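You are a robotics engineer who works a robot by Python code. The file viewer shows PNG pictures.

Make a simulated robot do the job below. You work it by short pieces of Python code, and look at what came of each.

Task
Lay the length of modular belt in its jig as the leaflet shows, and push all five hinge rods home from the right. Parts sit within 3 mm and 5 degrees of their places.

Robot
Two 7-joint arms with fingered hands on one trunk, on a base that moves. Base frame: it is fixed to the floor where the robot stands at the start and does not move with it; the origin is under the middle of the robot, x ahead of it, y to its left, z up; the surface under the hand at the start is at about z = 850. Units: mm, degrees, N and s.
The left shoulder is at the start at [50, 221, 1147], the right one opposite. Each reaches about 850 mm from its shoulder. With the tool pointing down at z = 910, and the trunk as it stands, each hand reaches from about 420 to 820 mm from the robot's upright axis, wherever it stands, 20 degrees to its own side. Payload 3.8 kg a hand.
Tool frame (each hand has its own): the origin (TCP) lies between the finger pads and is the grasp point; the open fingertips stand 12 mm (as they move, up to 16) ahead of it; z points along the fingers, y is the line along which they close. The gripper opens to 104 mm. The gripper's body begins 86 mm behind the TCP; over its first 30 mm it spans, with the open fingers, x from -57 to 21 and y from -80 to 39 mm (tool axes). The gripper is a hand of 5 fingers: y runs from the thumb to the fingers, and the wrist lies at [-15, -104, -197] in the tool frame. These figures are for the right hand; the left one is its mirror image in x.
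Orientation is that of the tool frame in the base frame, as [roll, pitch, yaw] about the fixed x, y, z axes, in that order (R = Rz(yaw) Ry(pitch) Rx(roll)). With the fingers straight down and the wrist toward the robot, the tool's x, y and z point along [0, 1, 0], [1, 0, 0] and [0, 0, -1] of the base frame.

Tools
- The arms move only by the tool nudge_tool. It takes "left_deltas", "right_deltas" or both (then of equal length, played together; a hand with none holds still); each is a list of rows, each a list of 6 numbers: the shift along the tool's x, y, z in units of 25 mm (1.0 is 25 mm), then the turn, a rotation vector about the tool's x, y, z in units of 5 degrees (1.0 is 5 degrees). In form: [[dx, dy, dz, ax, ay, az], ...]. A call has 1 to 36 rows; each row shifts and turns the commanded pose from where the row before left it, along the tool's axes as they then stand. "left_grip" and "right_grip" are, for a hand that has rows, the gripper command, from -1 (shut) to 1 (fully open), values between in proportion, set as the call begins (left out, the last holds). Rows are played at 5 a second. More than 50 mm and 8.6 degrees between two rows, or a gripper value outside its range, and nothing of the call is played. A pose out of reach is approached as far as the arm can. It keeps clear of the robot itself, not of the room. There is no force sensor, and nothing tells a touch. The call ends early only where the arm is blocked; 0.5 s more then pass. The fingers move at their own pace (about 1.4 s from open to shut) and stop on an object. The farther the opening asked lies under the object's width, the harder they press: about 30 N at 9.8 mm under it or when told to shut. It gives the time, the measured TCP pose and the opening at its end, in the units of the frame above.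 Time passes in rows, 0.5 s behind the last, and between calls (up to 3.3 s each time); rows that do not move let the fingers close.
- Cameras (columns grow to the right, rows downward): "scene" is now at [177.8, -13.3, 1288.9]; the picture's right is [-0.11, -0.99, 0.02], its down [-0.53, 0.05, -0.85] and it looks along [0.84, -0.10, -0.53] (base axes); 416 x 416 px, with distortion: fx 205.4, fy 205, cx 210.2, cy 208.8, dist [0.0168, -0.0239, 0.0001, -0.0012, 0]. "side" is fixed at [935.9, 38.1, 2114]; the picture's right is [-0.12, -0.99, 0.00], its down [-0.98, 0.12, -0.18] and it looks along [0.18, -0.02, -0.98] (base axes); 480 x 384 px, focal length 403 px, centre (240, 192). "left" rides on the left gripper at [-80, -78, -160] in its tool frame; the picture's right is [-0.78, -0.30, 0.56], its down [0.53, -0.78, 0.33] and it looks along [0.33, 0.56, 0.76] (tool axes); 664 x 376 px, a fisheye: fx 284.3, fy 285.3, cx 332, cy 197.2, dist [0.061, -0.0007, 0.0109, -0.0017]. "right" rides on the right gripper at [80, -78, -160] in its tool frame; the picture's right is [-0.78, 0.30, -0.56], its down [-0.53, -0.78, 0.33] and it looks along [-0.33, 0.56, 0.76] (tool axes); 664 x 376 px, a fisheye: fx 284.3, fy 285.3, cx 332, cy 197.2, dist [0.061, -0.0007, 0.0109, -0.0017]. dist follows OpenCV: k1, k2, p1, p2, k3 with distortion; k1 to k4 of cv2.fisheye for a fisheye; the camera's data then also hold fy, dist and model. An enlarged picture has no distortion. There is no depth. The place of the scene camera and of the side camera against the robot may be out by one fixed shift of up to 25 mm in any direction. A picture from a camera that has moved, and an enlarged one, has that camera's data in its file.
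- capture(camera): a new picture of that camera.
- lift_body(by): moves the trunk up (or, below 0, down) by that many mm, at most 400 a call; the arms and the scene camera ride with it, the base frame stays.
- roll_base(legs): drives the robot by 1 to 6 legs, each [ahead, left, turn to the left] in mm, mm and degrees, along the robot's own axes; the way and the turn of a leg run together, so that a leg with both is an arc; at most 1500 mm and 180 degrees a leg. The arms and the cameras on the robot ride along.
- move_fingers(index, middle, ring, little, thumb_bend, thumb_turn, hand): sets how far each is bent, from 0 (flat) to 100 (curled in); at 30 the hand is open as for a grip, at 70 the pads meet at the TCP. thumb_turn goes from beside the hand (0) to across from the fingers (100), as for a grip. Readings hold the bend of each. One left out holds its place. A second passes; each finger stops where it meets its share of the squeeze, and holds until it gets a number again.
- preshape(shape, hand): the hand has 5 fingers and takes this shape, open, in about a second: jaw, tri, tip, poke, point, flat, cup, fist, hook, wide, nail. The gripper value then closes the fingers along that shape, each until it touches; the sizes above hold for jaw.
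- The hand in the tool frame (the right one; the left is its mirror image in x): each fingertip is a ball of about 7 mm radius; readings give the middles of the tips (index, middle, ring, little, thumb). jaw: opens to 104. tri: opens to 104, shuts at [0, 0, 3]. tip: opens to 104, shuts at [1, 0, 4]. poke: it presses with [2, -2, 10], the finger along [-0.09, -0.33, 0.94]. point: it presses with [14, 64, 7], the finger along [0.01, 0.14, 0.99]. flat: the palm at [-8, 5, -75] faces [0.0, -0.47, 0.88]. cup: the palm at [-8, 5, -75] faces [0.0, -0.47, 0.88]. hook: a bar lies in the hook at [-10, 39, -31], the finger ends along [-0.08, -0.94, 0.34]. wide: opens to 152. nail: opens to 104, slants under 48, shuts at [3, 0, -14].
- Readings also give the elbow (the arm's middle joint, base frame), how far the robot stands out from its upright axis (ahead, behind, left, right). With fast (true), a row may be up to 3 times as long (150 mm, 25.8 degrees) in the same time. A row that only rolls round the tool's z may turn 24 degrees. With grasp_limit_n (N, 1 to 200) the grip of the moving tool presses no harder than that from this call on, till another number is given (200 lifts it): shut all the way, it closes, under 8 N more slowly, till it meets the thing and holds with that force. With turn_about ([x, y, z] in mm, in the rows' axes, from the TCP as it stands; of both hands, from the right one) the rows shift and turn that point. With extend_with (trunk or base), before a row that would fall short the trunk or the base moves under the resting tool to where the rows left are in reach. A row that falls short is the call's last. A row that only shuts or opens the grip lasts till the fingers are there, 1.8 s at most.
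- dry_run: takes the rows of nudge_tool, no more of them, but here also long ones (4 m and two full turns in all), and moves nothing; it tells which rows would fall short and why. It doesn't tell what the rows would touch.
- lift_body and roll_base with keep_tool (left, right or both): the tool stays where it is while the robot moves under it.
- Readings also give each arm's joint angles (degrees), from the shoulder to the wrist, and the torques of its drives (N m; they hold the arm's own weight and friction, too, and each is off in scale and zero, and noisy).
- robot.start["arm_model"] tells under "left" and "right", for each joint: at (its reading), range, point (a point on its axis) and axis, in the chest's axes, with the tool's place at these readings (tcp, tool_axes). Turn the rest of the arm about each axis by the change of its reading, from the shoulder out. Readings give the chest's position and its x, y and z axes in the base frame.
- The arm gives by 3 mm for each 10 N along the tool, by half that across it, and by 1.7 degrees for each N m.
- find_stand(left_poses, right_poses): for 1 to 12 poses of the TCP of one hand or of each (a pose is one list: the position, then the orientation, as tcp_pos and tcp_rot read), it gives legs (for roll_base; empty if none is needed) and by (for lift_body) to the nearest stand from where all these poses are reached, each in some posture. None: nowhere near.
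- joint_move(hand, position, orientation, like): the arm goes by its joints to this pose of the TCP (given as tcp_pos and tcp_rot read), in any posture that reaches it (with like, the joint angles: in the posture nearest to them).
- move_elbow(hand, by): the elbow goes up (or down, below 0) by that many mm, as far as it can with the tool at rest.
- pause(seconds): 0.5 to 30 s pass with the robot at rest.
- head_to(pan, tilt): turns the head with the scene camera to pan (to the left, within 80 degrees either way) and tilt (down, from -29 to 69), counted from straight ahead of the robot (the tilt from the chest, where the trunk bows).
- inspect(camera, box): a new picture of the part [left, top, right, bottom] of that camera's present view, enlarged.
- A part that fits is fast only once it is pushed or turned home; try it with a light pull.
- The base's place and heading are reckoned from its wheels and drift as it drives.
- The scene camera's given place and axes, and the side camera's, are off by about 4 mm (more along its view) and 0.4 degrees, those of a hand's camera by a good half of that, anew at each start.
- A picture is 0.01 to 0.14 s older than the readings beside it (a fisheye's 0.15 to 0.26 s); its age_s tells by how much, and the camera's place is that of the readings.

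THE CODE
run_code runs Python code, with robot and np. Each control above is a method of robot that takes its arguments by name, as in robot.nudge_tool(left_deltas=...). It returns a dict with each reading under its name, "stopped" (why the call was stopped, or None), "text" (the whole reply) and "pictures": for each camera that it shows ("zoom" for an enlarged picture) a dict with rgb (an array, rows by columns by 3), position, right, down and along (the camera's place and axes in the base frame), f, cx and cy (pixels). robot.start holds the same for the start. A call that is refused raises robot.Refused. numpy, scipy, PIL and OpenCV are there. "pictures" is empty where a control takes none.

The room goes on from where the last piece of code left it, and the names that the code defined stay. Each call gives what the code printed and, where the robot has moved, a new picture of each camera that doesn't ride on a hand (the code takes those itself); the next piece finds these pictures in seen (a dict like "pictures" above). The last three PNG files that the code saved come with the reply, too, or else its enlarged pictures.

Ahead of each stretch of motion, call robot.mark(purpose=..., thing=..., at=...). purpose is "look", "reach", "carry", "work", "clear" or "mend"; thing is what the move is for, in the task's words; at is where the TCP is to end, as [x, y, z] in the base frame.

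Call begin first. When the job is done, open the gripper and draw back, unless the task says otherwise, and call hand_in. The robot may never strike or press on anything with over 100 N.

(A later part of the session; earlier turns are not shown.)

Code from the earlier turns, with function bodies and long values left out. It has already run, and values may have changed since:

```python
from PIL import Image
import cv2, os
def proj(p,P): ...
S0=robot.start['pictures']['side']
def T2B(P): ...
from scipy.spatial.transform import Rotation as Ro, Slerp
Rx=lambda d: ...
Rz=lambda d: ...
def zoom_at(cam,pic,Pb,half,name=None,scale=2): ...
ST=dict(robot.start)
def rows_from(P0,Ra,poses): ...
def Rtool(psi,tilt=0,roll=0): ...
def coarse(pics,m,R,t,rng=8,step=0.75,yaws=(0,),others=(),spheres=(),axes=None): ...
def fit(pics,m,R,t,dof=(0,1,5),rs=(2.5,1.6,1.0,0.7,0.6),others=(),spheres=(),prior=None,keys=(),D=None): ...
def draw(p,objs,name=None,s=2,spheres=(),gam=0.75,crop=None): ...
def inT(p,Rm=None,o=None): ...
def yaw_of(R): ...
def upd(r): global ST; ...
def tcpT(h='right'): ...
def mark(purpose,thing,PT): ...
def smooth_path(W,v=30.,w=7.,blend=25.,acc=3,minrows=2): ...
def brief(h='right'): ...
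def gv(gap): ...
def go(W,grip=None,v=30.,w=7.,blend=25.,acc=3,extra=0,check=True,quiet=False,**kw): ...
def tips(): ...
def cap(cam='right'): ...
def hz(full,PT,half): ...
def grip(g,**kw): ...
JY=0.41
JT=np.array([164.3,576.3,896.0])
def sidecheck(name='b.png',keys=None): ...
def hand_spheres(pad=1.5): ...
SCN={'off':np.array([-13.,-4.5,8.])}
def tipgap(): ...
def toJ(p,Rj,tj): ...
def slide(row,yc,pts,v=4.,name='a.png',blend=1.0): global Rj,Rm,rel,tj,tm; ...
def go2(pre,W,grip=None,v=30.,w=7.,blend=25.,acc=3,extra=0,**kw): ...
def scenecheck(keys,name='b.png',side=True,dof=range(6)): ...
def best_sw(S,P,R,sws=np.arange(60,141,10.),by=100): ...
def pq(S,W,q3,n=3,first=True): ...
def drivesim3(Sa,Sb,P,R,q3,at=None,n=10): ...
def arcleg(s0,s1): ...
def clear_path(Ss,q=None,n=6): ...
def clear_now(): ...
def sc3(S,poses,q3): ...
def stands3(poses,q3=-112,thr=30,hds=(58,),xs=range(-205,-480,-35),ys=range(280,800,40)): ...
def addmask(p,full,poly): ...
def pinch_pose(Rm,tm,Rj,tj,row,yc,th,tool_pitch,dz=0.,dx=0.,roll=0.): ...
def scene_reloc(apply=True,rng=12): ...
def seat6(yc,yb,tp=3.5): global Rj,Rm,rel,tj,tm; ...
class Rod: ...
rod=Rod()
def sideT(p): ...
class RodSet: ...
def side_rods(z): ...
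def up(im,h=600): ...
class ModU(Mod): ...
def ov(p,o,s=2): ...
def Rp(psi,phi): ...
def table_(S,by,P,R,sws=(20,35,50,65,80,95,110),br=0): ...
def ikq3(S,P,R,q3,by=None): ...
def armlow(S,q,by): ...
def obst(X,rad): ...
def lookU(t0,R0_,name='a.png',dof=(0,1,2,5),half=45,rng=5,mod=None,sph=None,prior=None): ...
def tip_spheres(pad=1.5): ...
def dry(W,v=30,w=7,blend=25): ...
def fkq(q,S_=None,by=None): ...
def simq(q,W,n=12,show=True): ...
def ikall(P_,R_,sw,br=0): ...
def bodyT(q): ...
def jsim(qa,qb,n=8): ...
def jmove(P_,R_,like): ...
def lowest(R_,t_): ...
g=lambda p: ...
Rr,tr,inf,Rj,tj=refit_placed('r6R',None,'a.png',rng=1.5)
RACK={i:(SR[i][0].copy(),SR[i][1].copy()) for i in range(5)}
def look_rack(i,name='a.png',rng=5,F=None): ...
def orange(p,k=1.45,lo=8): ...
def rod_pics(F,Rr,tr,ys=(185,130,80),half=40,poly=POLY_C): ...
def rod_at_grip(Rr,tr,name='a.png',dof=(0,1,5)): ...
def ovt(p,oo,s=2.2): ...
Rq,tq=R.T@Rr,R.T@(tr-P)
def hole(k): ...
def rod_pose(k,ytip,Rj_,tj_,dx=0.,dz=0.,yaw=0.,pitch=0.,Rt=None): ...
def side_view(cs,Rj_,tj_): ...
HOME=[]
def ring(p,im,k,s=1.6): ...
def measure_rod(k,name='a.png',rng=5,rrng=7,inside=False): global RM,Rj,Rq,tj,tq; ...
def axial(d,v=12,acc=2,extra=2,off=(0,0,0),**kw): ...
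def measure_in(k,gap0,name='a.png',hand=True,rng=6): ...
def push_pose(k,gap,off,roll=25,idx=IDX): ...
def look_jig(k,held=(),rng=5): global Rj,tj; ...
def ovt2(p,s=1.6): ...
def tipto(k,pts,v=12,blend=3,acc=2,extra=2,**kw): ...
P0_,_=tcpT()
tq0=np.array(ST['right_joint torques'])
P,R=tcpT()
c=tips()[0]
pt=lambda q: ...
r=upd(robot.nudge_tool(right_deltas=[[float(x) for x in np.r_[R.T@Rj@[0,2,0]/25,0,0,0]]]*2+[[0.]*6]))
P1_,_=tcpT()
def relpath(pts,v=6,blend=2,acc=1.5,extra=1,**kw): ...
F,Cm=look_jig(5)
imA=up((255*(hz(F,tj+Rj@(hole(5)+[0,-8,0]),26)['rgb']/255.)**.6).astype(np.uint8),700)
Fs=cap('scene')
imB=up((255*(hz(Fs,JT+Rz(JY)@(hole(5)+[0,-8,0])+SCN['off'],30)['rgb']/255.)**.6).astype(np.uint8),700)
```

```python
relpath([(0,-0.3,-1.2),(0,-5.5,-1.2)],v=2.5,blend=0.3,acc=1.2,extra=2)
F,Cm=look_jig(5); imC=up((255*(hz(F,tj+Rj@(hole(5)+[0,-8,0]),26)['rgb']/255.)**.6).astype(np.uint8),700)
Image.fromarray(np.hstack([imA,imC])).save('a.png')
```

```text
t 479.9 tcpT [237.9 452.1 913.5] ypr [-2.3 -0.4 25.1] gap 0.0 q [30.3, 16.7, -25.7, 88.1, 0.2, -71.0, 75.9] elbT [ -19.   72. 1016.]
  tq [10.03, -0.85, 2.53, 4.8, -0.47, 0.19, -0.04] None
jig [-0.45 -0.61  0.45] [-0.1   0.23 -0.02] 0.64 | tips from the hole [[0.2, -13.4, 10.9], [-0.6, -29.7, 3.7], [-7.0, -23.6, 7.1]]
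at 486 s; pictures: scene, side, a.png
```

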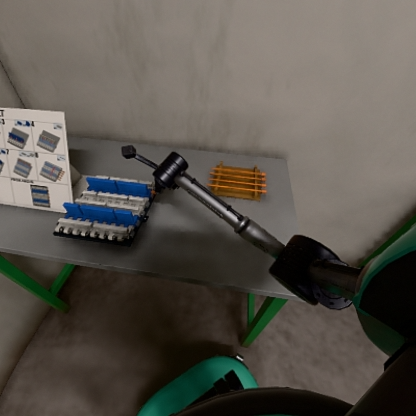

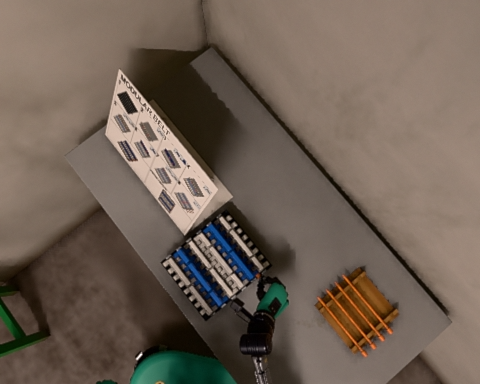

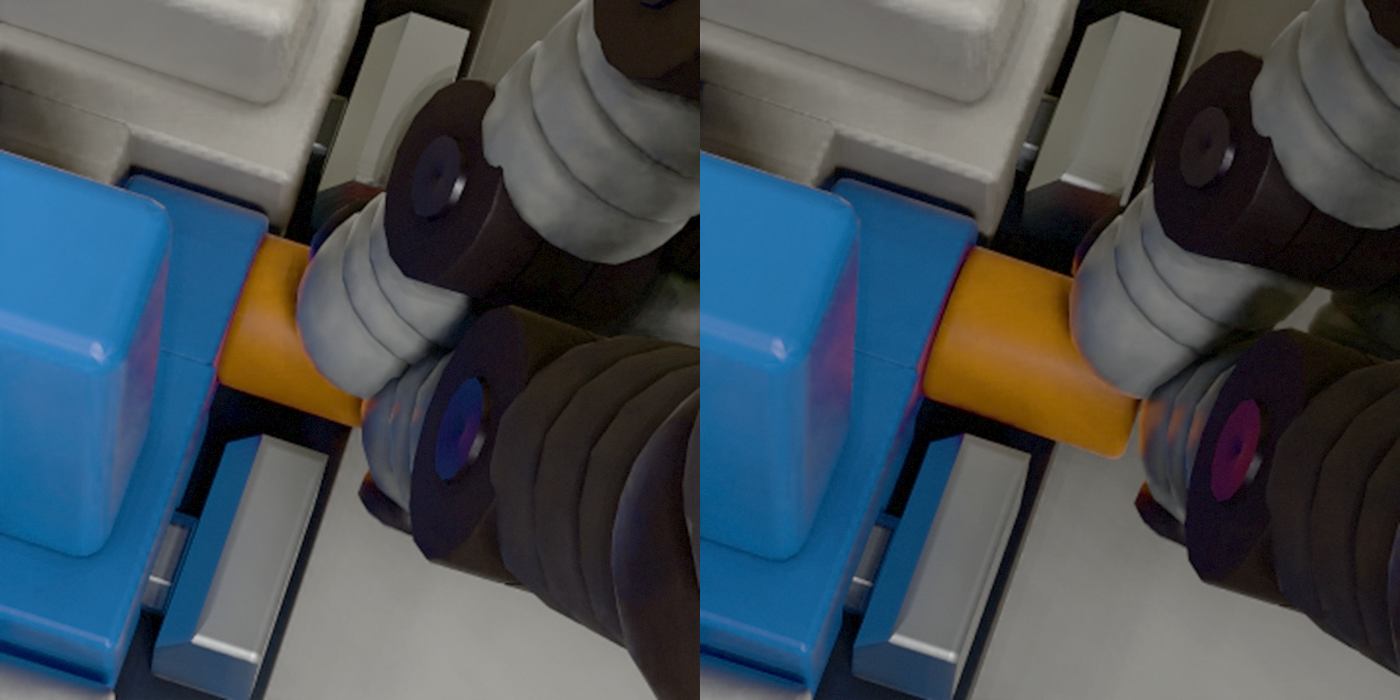

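```python
relpath([(0,0,2.5),(0,3.0,2.0),(0,3.0,-2.6),(0,-1.2,-2.6)],v=2.6,blend=0.4,acc=1.2,extra=2)
F,Cm=look_jig(5); imD=up((255*(hz(F,tj+Rj@(hole(5)+[0,-8,0]),26)['rgb']/255.)**.6).astype(np.uint8),700)
Image.fromarray(np.hstack([imC,imD])).save('a.png')
```

```text
t 490.0 tcpT [238.2 450.  912.5] ypr [-2.4 -0.4 25.3] gap 0.0 q [29.8, 16.8, -25.5, 88.4, 0.0, -70.8, 76.0] elbT [ -22.   73. 1020.]
  tq [8.6, -1.66, 1.78, 4.15, 0.0, 0.06, -0.08] None
jig [-0.48 -0.43  1.45] [-0.12  0.34  0.14] 0.63 | tips from the hole [[1.1, -16.7, 7.5], [-0.8, -33.1, 1.4], [-6.6, -25.9, 5.5]]
at 496 s; pictures: scene, side, a.png
```

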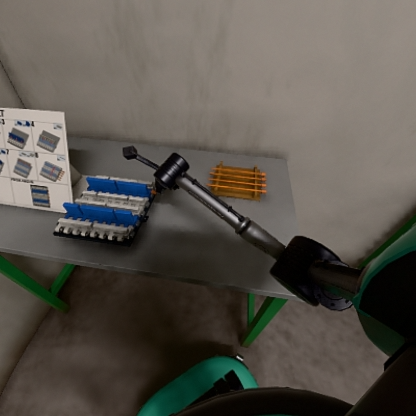

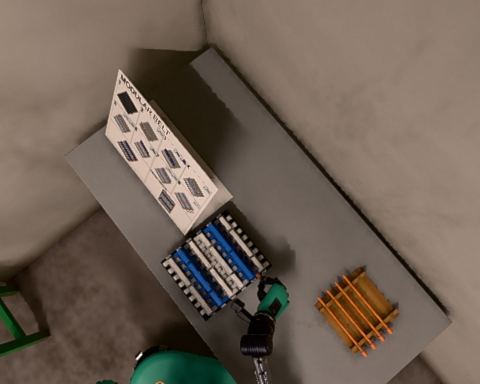

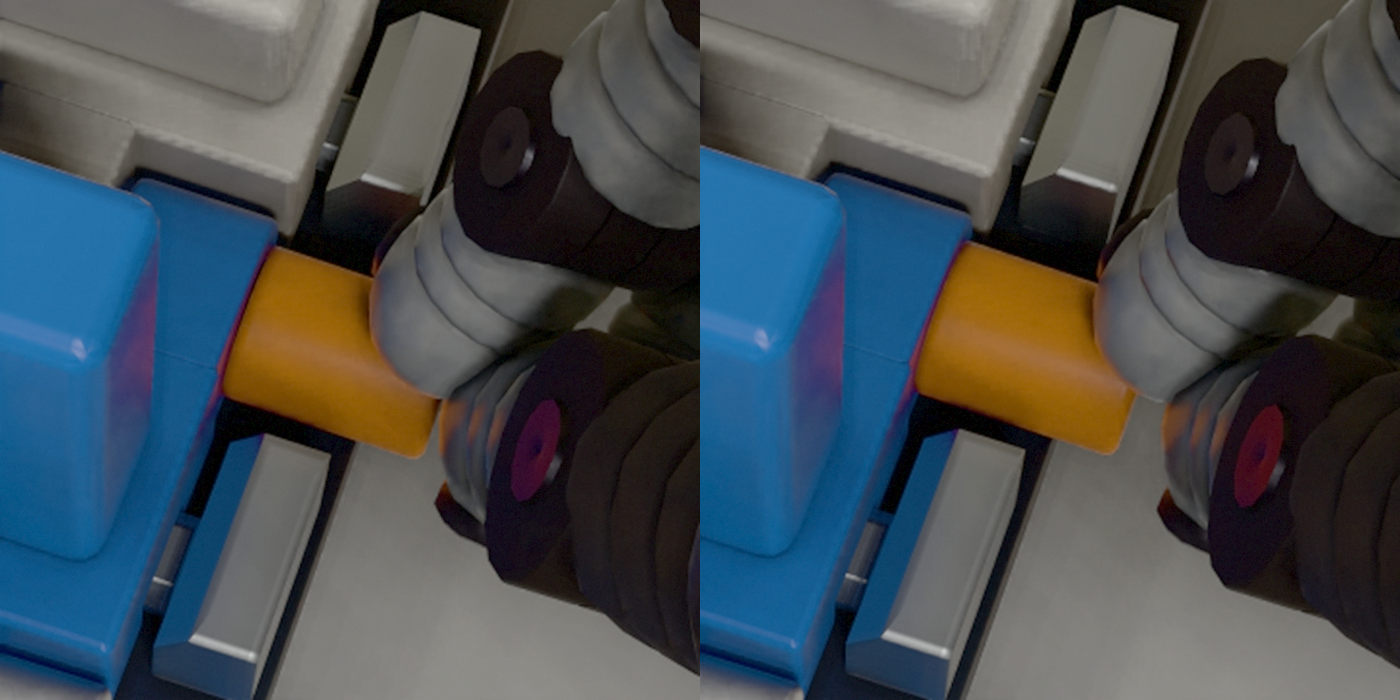

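```python
def home(k,dy=1.0):
    h=hole(k); HOME.append((rod,np.eye(3),h+[0,dy,-0.3]))
def rack_look(i,name='a.png'):
    F=cap(); sph=hand_spheres(2.5); Ri,ti=RACK[i]; ti=np.array([ti[0],ti[1],877.5])
    po=rod_pics(F,Ri,ti,(185,130,80),half=42); R1,t1=coarse(po,rod,Ri,ti,rng=6,step=.6,spheres=sph,axes=np.array([[1.,0,0],[0,.6,0]]))
    R1,t1,info=fit(po,rod,R1,t1,dof=(0,1,5),rs=(2.5,1.6,1,.7,.5),spheres=sph); print('rod',i,t1.round(2),'yaw',round(yaw_of(R1),2),info)
    if name: Image.fromarray(np.hstack([up(draw(p,[(rod,R1,t1)],None,1.3,spheres=sph),600) for p in (po[0],po[2])])).save(name)
    RACK[i]=(R1,t1); return R1,t1
def rod_reach(i,pre=((0,-0.5,2.5),(0,-2,8))):
    P,R=tcpT(); x=RACK[i][1][0]; Rr_=Rtool(0.4); mark('reach','hinge rod',(x,163,880))
    go2(list(pre),[(P+[8,-22,26],R),(np.array([x-10,180,928.]),Rr_),(np.array([x,163,908.]),Rr_)],grip=gv(16),v=33,w=7.5,blend=14,acc=2.2,extra=2)
    return rack_look(i)
home(5)
Rr,tr=rod_reach(3)
sidecheck(name='b.png',keys=['r4L','r4M','r4R','r5L','r5R','r6L','r6M','r6R'])
gap,b=measure_in(5,-1,rng=3,name=None)
```

```text
t 500.5 tcpT [437.7 164.2 904.6] ypr [ 0.3  0.5 -0.2] gap 16.2 q [38.4, 41.2, -15.9, 63.8, 21.6, -65.8, 36.5] elbT [  52.  -19. 1092.]
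rod 3 [438.25 116.83 877.5 ] yaw 0.21 {'n': 261, 'used': 261, 'med': 0.051, 'inl': 0.99}
r4L dx -0.34 dy 0.28 yaw -0.33 0.7
r4M dx -0.37 dy 0.20 yaw 0.04 0.75
r4R dx -0.15 dy -0.10 yaw 0.28 0.71
r5L dx -0.09 dy 1.27 yaw -0.15 0.69
r5R dx -0.36 dy 1.36 yaw -0.01 0.81
r6L dx 0.52 dy 1.04 yaw -0.13 0.64
r6M dx 0.48 dy 0.90 yaw 0.11 0.62
r6R dx 0.01 dy 0.93 yaw -0.17 0.63
rod 5: head gap -1.24 | at the face dx -1.35 dz -0.88 | at the head dx -1.35 dz -0.88 {'n': 187, 'used': 171, 'med': 0.192, 'inl': 0.62} scene 0.63
at 501 s; pictures: scene, side, a.png, b.png
```

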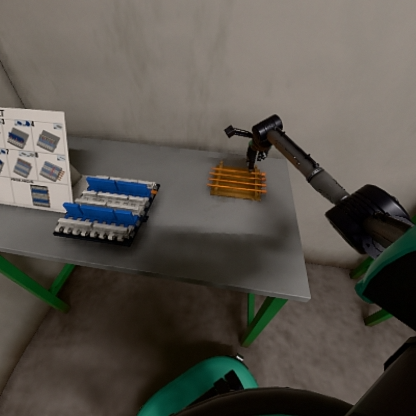

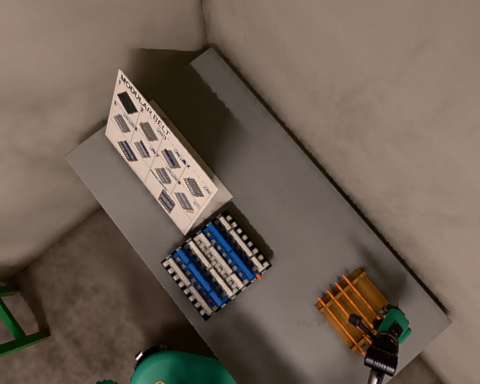

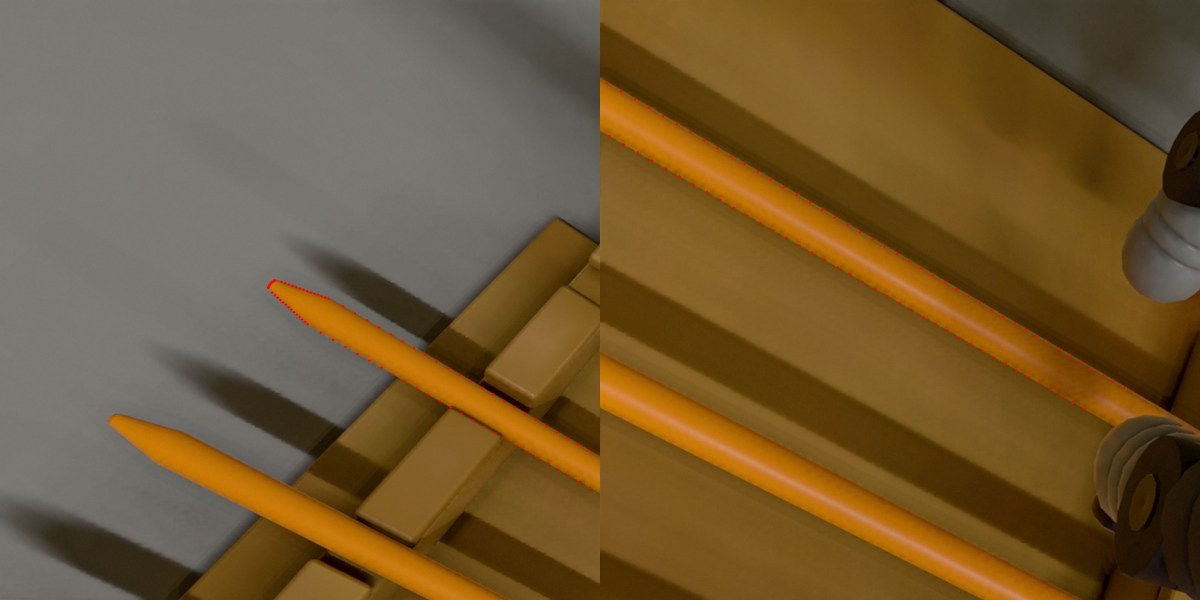

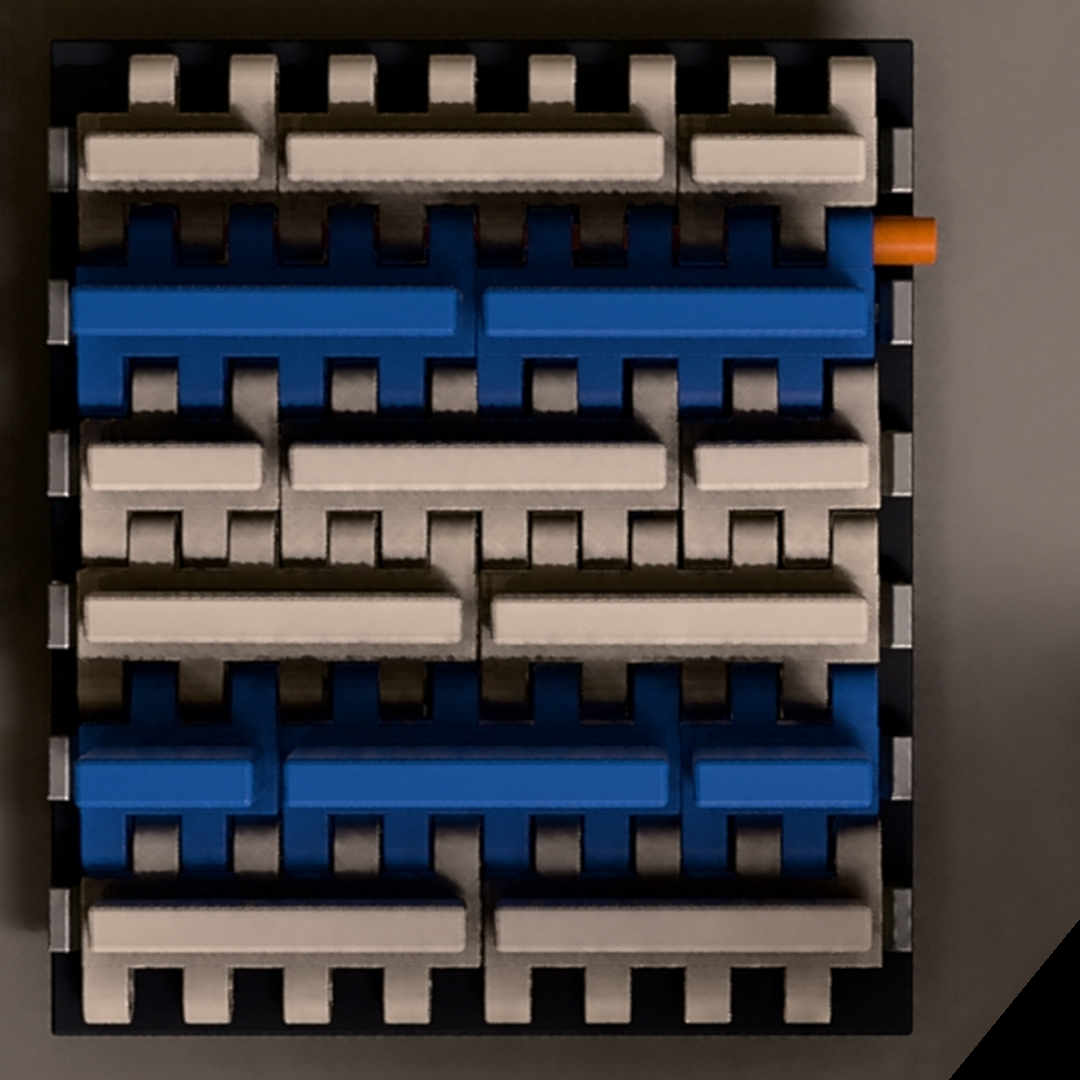

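```python
def rod_take(k,Rr,tr):
    global Rq,tq
    Rg_=Rtool(yaw_of(Rr)); Pg_=tr+Rr@[1.2,46,2.7]
    go([(Pg_+[0,0,9],Rg_),(Pg_,Rg_)],v=12,blend=5,acc=2.2,extra=0)
    grip(-1,grasp_limit_n=12); assert 13.5<tipgap()<18.5,tipgap()
    P,R=tcpT(); Rq=R.T@Rr; tq=R.T@(tr-P); tq[1]=-1; tq[2]=3
    Rq=Ro.from_rotvec(np.radians([0,-0.6,-1.2])).as_matrix()@Rq; tq=Ro.from_rotvec(np.radians([0,-0.6,-1.2])).as_matrix()@tq
    Pp,Rp_=rod_pose(k,-113.5,Rz(JY),JT,dz=2.5,Rt=Rtool(0.4)); mark('carry','hinge rod (hinge %d)'%k,Pp+[0,135,0])
    go([(P+[0,0,29],R),(Pp+[25,-28,5],Rp_),(Pp,Rp_)],v=28,blend=14,acc=3,extra=3); print('tipgap',tipgap())
    return measure_rod(k)
R2,t2=rod_take(4,Rr,tr)
```

```text
t 501.7 tcpT [440.6 162.4 880.9] ypr [ 0.4  0.1 -0.2] gap 16.2 q [37.5, 40.0, -16.3, 60.9, 20.5, -61.8, 36.8] elbT [  48.   -8. 1083.]
gap 3.3 [[7.8, 2.8, 2.1], [-9.4, 3.2, 2.3]] [-0.1, -3.8, -0.5] [71.0, 72.0, 98.0, 99.0, 68.0, 100.0] t 503.2
Traceback (most recent call last):
  File "code247", line 11, in <module>
    R2,t2=rod_take(4,Rr,tr)
          ~~~~~~~~^^^^^^^^^
  File "code247", line 5, in rod_take
    grip(-1,grasp_limit_n=12); assert 13.5<tipgap()<18.5,tipgap()
                                      ^^^^^^^^^^^^^^^^^^
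AssertionError: 6.8
at 503 s; pictures: scene, side
```

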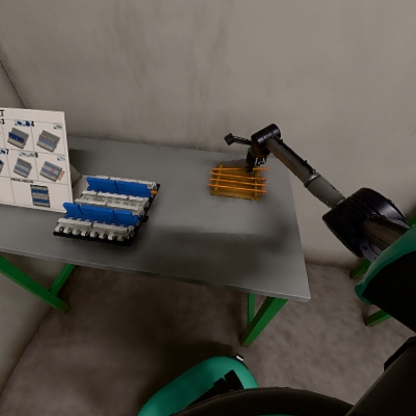

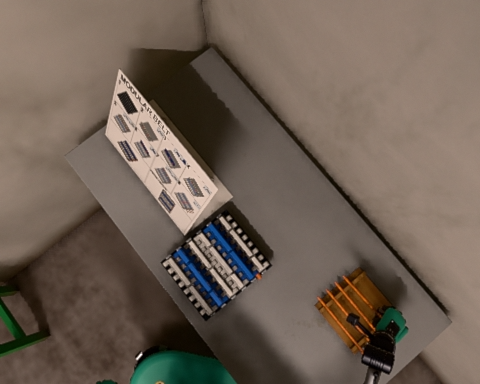

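```python
F=cap(); Fs=cap('scene'); P,R=tcpT(); o=SCN['off']; brief()
g=lambda p,h=640:up((255*(p['rgb']/255.)**0.6).astype(np.uint8),h)
Image.fromarray(np.hstack([g(hz(F,P+[0,10,0],30)),g(hz(F,P+[0,100,0],70)),g(hz(Fs,P+o,35))])).save('a.png')
Image.fromarray(g(hz(Fs,P+o+[-20,45,0],125),1000)).save('b.png')
```

```text
t 503.2 tcpT [440.9 162.5 881.3] ypr [ 0.4  0.1 -0.2] gap 3.3 q [37.6, 40.0, -16.3, 60.9, 20.5, -61.9, 36.8] elbT [  48.   -8. 1083.]
at 503 s; pictures: a.png, b.png
```

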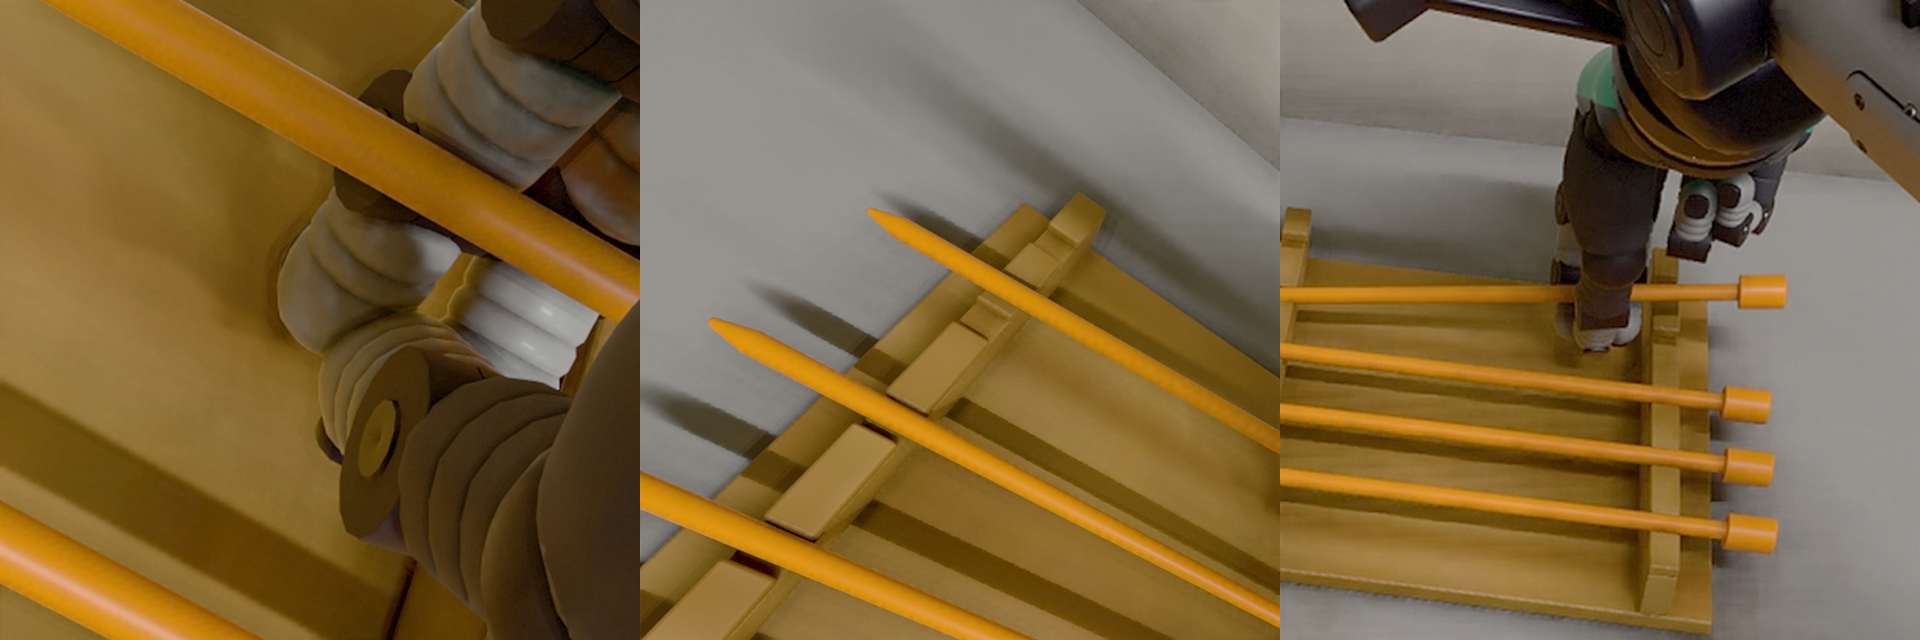

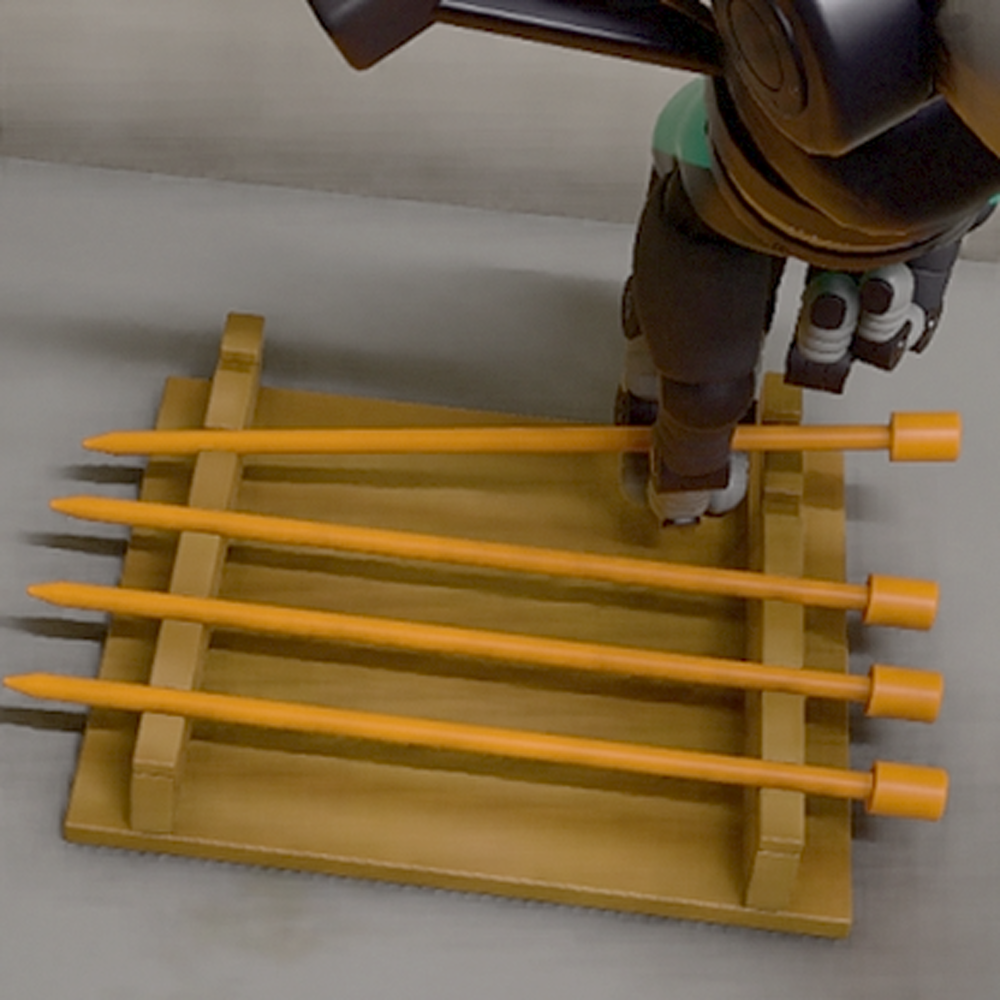

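```python
sph=hand_spheres(0.5)[:0]; sphT=[(c,r) for c,r in hand_spheres(1.5) if (R.T@(c-P))[1]<-3 or (R.T@(c-P))[2]<-50]
def nb_z(F,i,sph):
    Ri,ti=RACK[i]; ti=np.array([ti[0],ti[1],877.2]); po=rod_pics(F,Ri,ti,(185,100,0),half=42)
    R1,t1=coarse(po,rod,Ri,ti,rng=5,step=.6,spheres=sph,axes=np.array([[1.,0,0],[0,.6,0]])); R1,t1,info=fit(po,rod,R1,t1,dof=(0,1,2,5),rs=(3,2,1.4,1,.7,.5),spheres=sph)
    print('rod',i,t1.round(2),round(yaw_of(R1),2),info); return R1,t1,po
for i in (2,1): R1,t1,po=nb_z(F,i,hand_spheres(2.5)); RACK[i]=(R1,t1)
# head camera and overhead, tied to the lying rods
pS=[orange(sideT(inT(zoom_at('side',S0,T2B([430,y,885]),32))),lo=15) for y in (290,210,130)]
pC=[orange(hz(Fs,np.array([420,y,885.])+o,55),lo=12) for y in (290,200,120)]
RS2=RodSet([(RACK[i][0],RACK[i][1]-RACK[2][1]) for i in (1,2)])
def tie(ps,o0,sp):
    Ra,ta=coarse(ps,RS2,np.eye(3),RACK[2][1]+o0,rng=7,step=.7,spheres=sp); Ra,ta,inf=fit(ps,RS2,Ra,ta,dof=(0,1,5),rs=(3,2,1.2,.8),spheres=sp); print('tie',(ta-RACK[2][1]).round(1),inf); out=[]
    for p in ps:
        q=dict(p); q['position']=Ra.T@(p['position']-ta)+RACK[2][1]
        for k_ in ('right','down','along'): q[k_]=Ra.T@p[k_]
        out.append(q)
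    return out
pS=tie(pS,np.array([2.,0,0]),hand_spheres(6)); pC=tie(pC,o,[(c+o,r) for c,r in hand_spheres(2)])
pH=[orange(hz(F,np.array([450,y,888.]),45)) for y in (295,235,180)]
best_=None
for yw in (-4,-2,0,2):
  for pt_ in (-5,-3,-1):
    Ra,ta=coarse(pH+pC,rod,Rz(yw)@Rx(pt_),np.array([450,115,897.]),rng=6,step=1.5,spheres=sphT,axes=np.array([[1.,0,0],[0,0,1.]])); Ra,ta,inf=fit(pH+pC,rod,Ra,ta,dof=(0,1,2,3,5),rs=(5,3,2,1.2,.8),spheres=sphT)
    if best_ is None or inf['inl']>best_[2]['inl']: best_=(Ra,ta,inf)
Ra,ta,inf=best_; print(ta.round(1),(ta+Ra@[0,198.3,0]).round(1),inf)
for y in (136,163,277): print(y,(ta+Ra[:,1]*(y-ta[1])/Ra[1,1]).round(1))
a=R.T@Ra[:,1]; b_=R.T@(ta-P); print('in tool',(b_-a*b_[0]/a[0]).round(1))
Image.fromarray(np.hstack([up(draw(p,[(rod,Ra,ta)],None,1.5,spheres=sphT),590) for p in (pH[0],pC[2],pS[0])])).save('a.png')
```

```text
rod 2 [407.3  114.91 882.49] 0.37 {'n': 228, 'used': 228, 'med': 0.053, 'inl': 0.97}
rod 1 [374.18 116.32 878.97] 0.35 {'n': 269, 'used': 268, 'med': 0.115, 'inl': 0.98}
tie [0.7 0.1 0. ] {'n': 813, 'used': 729, 'med': 0.434, 'inl': 0.38}
tie [-15.1  -3.4   8.5] {'n': 1123, 'used': 576, 'med': 0.277, 'inl': 0.31}
[446.7 114.9 897.9] [450.9 310.4 865.2] {'n': 819, 'used': 686, 'med': 0.157, 'inl': 0.62}
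136 [447.2 136.  894.4]
163 [447.8 163.  889.8]
277 [450.2 277.  870.8]
in tool [ 0.   6.8 -8.6]
at 503 s; pictures: a.png
```

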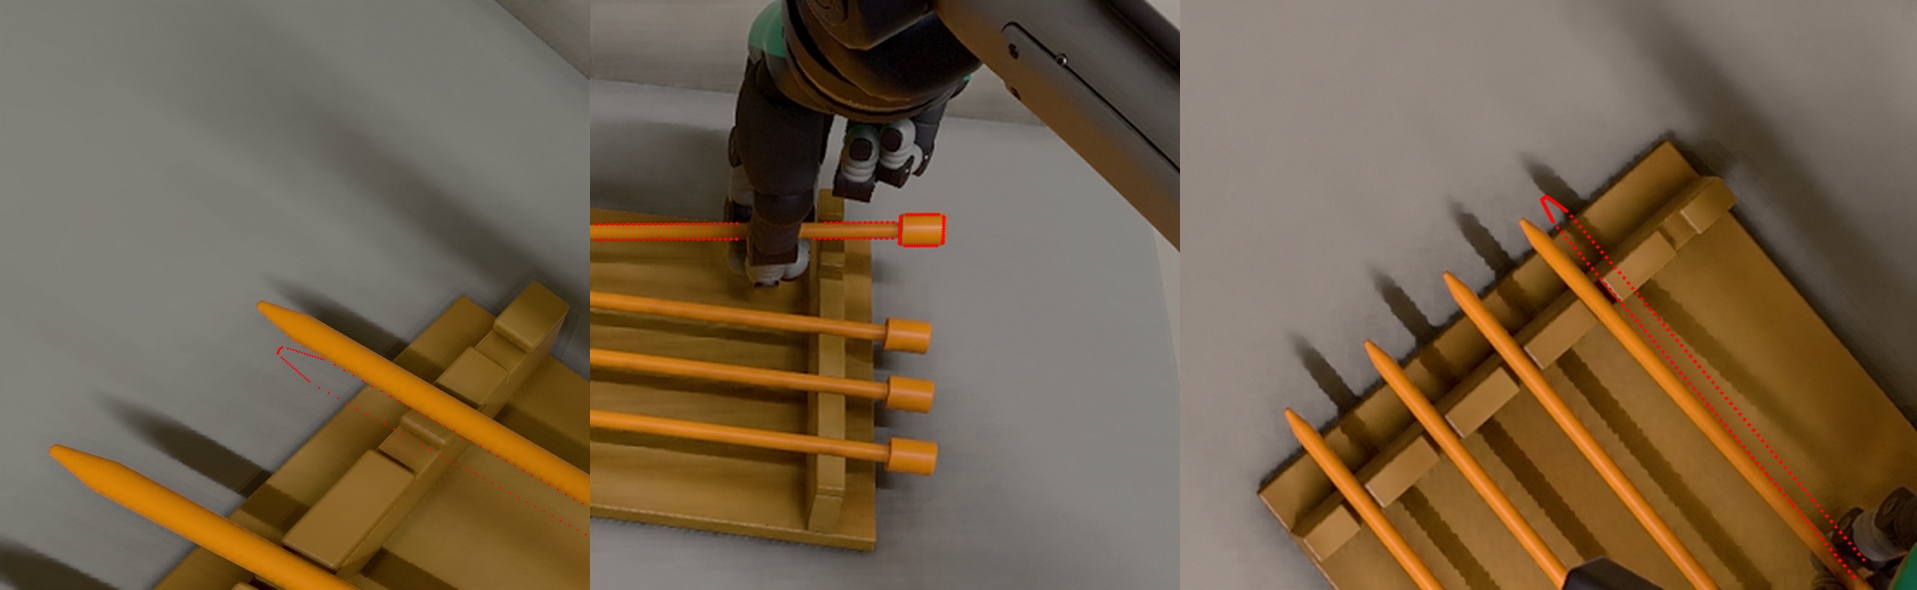

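```python
def tip_px(p,guess,dirv,rad=45):
    "end point of the orange blob nearest to the guess, along the rod"
    m_=(p['g'][...,0]>55).astype(np.uint8); n,lab=cv2.connectedComponents(m_); uv=proj(p,guess)[0]; d=proj(p,np.array(guess)+dirv)[0]-uv; d/=np.linalg.norm(d); out=[]
    for j in range(1,n):
        ys,xs=np.where(lab==j)
        if len(xs)<300: continue
        s=xs*d[0]+ys*d[1]; k_=s>s.max()-1.5; out.append(np.array([xs[k_].mean()+.5,ys[k_].mean()+.5]))
    return sorted(out,key=lambda q:np.linalg.norm(q-uv))
def rays(p,uv): 
    d=(uv[0]-p['cx'])/p['f']*p['right']+(uv[1]-p['cy'])/p['f']*p['down']+p['along']; return p['position'],d/np.linalg.norm(d)
def tri_(L):
    A=sum(np.eye(3)-np.outer(d,d) for c,d in L); b=sum((np.eye(3)-np.outer(d,d))@c for c,d in L); X=np.linalg.solve(A,b); return X,[round(float(np.linalg.norm(np.cross(X-c,d))),2) for c,d in L]
pS0=orange(sideT(inT(zoom_at('side',S0,T2B([420,305,885]),32))),lo=15); pC0=orange(hz(Fs,np.array([420,305,885.])+o,55),lo=12); pC0['position']=pC0['position']-o; pH0=orange(hz(F,np.array([420,310,882.]),60))
T={}
for nm,g_ in (('r1',[373,315,878]),('r2',[406,315,878]),('r3',[445,312,885])):
    T[nm]=[rays(p,tip_px(p,np.array(g_,float),np.array([0,5.,0]))[0]) for p in (pH0,pC0,pS0)]; print(nm,tri_(T[nm]),'hand+scene',tri_(T[nm][:2])[0].round(1))
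# shift the far cameras so that the lying rods' tips agree with the hand camera at z=878
sh=[]
for j in (1,2):
    e=[]
    for nm in ('r1','r2'):
        c,d=T[nm][0]; X=c+d*(878-c[2])/d[2]; c2,d2=T[nm][j]; v=X-c2; e.append(v-d2*(v@d2))
    sh.append(np.mean(e,0)); print(np.round(e,2))
X,e=tri_([T['r3'][0],(T['r3'][1][0]+sh[0],T['r3'][1][1]),(T['r3'][2][0]+sh[1],T['r3'][2][1])]); print('tip',X.round(1),e)
pC=[orange(hz(Fs,np.array([430,y,885.])+o,55),lo=12) for y in (290,200,120)]
for q in pC: q['position']=q['position']-o+sh[0]
pS=[orange(sideT(inT(zoom_at('side',S0,T2B([430,y,885]),32))),lo=15) for y in (290,210)]
for q in pS: q['position']=q['position']+sh[1]
best_=None
for x0 in (441,444,447):
  for z0 in (892,896,900):
    a=X-np.array([x0,114,z0]); a/=np.linalg.norm(a); Ra=Rz(-np.degrees(a[0]))@Rx(np.degrees(a[2])); Ra,ta,inf=fit(pH+pC+pS,rod,Ra,X-a*198.3,dof=(0,1,2,3,5),rs=(4,3,2,1.2,.8),spheres=sphT)
    if best_ is None or inf['inl']>best_[2]['inl']: best_=(Ra,ta,inf)
Ra,ta,inf=best_; print(ta.round(1),(ta+Ra@[0,198.3,0]).round(1),inf)
for y in (136,163,277): print(y,(ta+Ra[:,1]*(y-ta[1])/Ra[1,1]).round(1))
a=R.T@Ra[:,1]; b_=R.T@(ta-P); print('in tool',(b_-a*b_[0]/a[0]).round(1))
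Image.fromarray(np.hstack([up(draw(p,[(rod,Ra,ta)],None,1.5,spheres=sphT),590) for p in (pH[0],pC[2],pS[0])])).save('a.png')
```

```text
r1 (array([373.38, 314.56, 877.21]), [0.92, 0.64, 1.01]) hand+scene [372.7 314.7 877.3]
r2 (array([407.65, 314.78, 876.74]), [0.69, 0.46, 0.81]) hand+scene [407.3 315.  876.7]
r3 (array([443.88, 311.86, 874.01]), [7.93, 4.32, 4.32]) hand+scene [458.2 317.  860.5]
[[0.43 0.83 0.69]
 [0.63 0.3  0.87]]
[[-1.38  0.69 -0.31]
 [-0.99  0.39 -0.23]]
tip [443.  312.1 875.3] [8.04, 3.88, 4.78]
[444.1 115.5 899.4] [438.2 312.1 874.1] {'n': 1139, 'used': 941, 'med': 0.274, 'inl': 0.54}
136 [443.4 136.  896.8]
163 [442.6 163.  893.3]
277 [439.2 277.  878.6]
in tool [  0.    1.7 -12.1]
at 503 s; pictures: a.png
```

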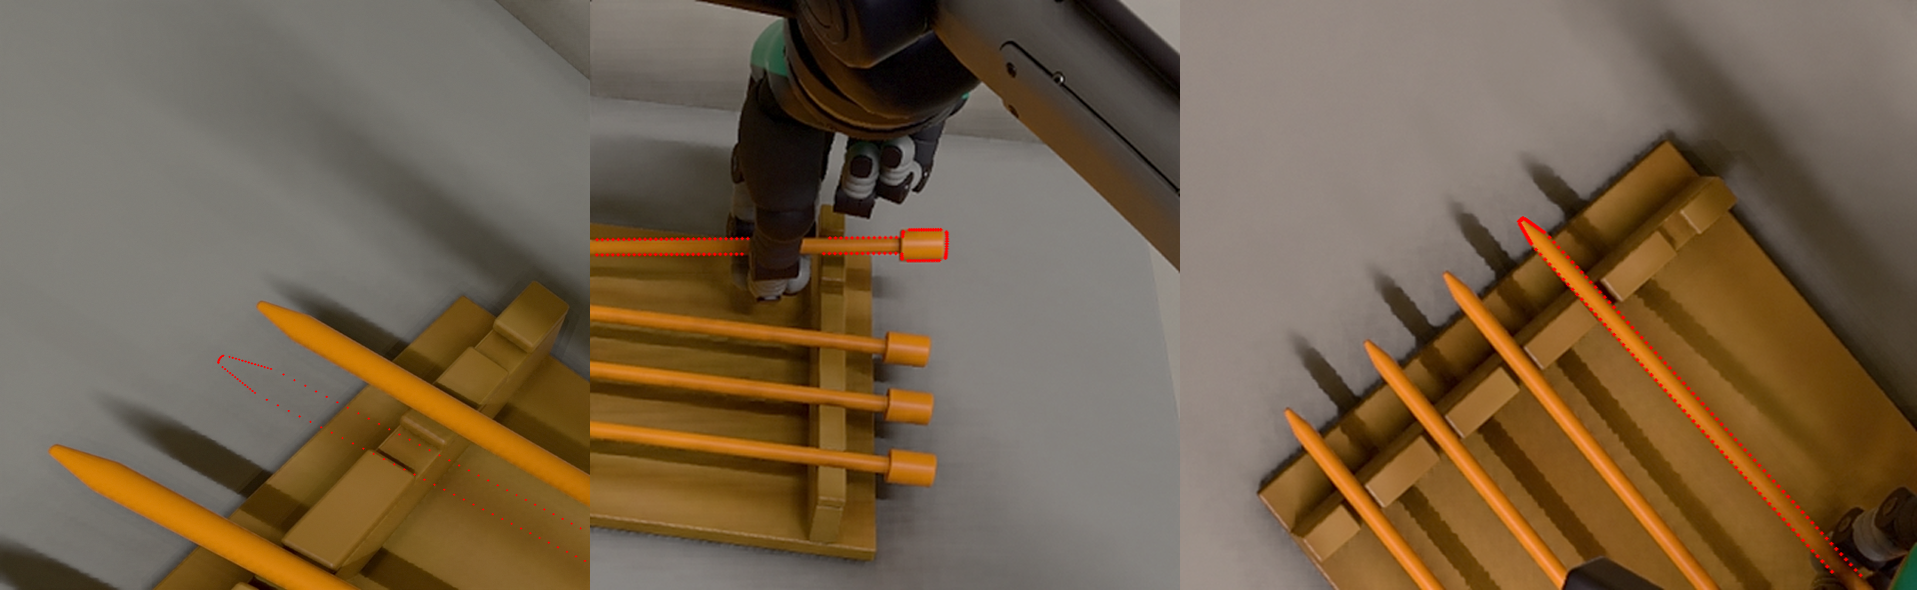

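```python
upd(robot.pause(seconds=0.5)); print(ST['right_fingertips'])
F=cap(); Fs=cap('scene'); P,R=tcpT()
pH=[orange(hz(F,np.array([442,y,885.]),45)) for y in (295,235,180)]
pC=[orange(hz(Fs,np.array([430,y,885.])+o,55),lo=12) for y in (290,200,120)]
for q in pC: q['position']=q['position']-o+sh[0]
pS=[orange(sideT(inT(zoom_at('side',S0,T2B([430,y,885]),32))),lo=15) for y in (290,210)]
for q in pS: q['position']=q['position']+sh[1]
Rb,tb,inf=fit(pH+pC+pS,rod,Ra,ta,dof=(0,1,2,3,5),rs=(5,4,3,2,1.2,.8),spheres=sphT); print(tb.round(1),(tb+Rb@[0,198.3,0]).round(1),inf)
for y in (136,163,277): print(y,(tb+Rb[:,1]*(y-tb[1])/Rb[1,1]).round(1))
a=R.T@Rb[:,1]; b_=R.T@(tb-P); print('in tool',(b_-a*b_[0]/a[0]).round(1))
Image.fromarray(np.hstack([up(draw(p,[(rod,Rb,tb)],None,1.5,spheres=sphT),590) for p in (pH[0],pH[2],pC[2])])).save('a.png')
```

```text
[[9.0, 4.5, 4.3], [-9.7, 4.0, 3.4], [-24.8, -7.5, -55.6], [-36.9, -7.9, -61.8], [-0.2, -7.9, 3.0]]
[440.  115.5 897.2] [438.5 312.5 874.7] {'n': 1128, 'used': 1110, 'med': 0.187, 'inl': 0.68}
136 [439.9 136.  894.8]
163 [439.7 163.  891.8]
277 [438.8 277.  878.8]
in tool [  0.   -1.3 -10.4]
at 504 s; pictures: scene, side, a.png
```

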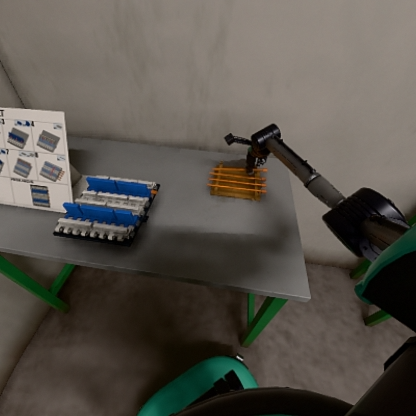

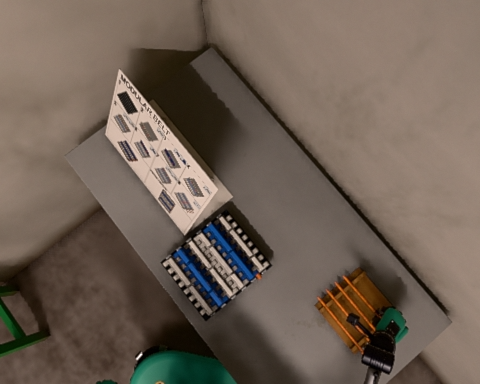

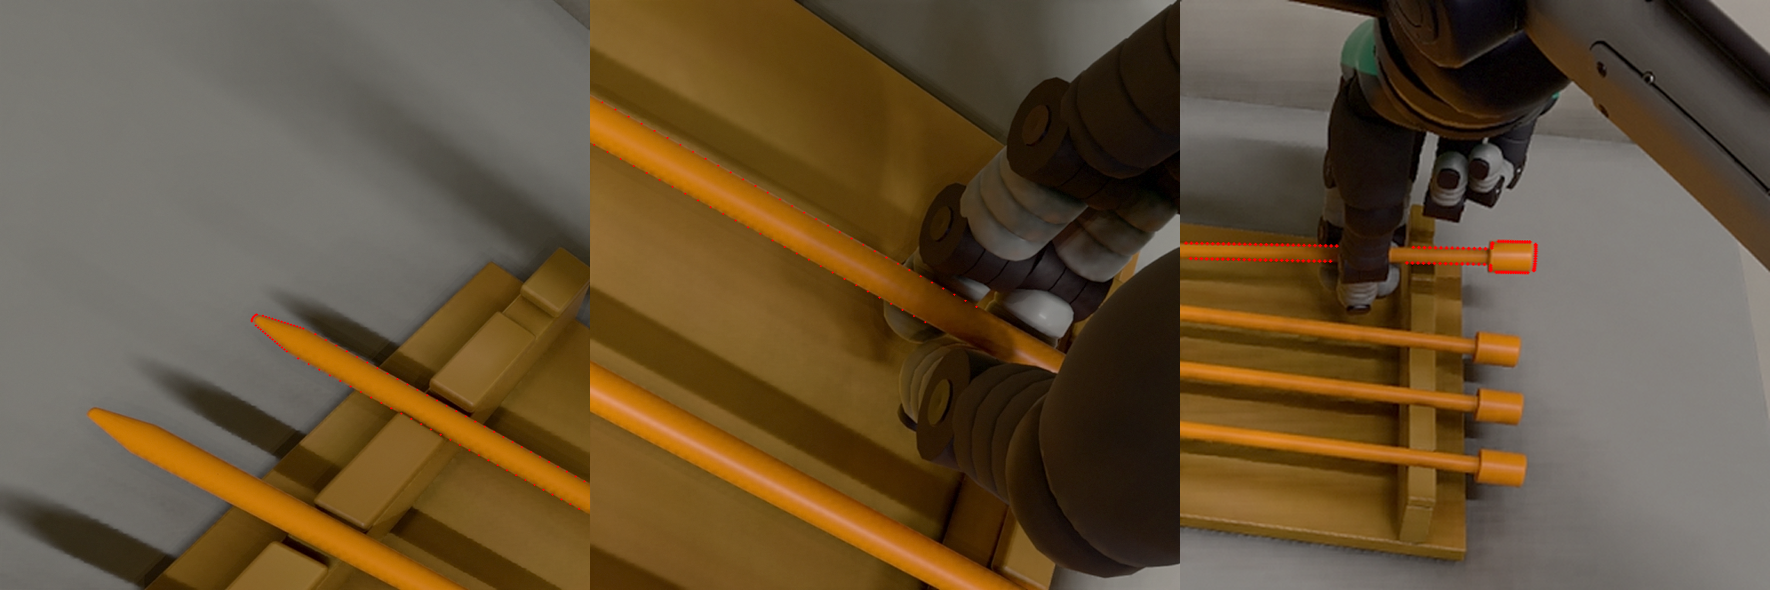

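```python
mark('mend','hinge rod',(440,163,883))
P,R=tcpT()
r=upd(robot.nudge_tool(right_deltas=[[0.]*6]*2+[[float(x) for x in np.r_[R.T@np.array([-0.5,0,1.7])/25,0,0,0]]]+[[0.]*6]*2,right_grip=gv(16))); brief(); print(ST['right_fingertips'])
Rr,tr,b=rod_at_grip(Rz(0.3),np.array([439.5,116,877.3]))
Fs=cap('scene'); F=cap(); P,R=tcpT(); p1=hz(Fs,P+o+[0,0,3],30); p2=hz(F,P+[0,0,-3],24)
Image.fromarray(np.hstack([up(ovt(p1,o-sh[0]),900),up(ovt(p2,0*o),900)])).save('b.png')
```

```text
t 505.5 tcpT [440.1 162.8 882.4] ypr [ 0.4 -0.  -0.1] gap 16.4 q [37.4, 40.2, -16.2, 61.5, 20.6, -62.2, 36.9] elbT [  47.  -13. 1086.]
[[8.1, 15.1, 4.0], [-8.9, 15.2, 4.1], [-24.8, -7.5, -55.6], [-35.6, -7.9, -60.8], [0.7, -15.5, 2.4]]
rod [440.06 114.11 877.3 ] yaw 0.27 {'n': 250, 'used': 250, 'med': 0.045, 'inl': 0.97} | axis in tool at x=0: [ 0.   -0.29  5.15] dir [ 0.14 -0.14]
at 506 s; pictures: scene, side, a.png, b.png
```

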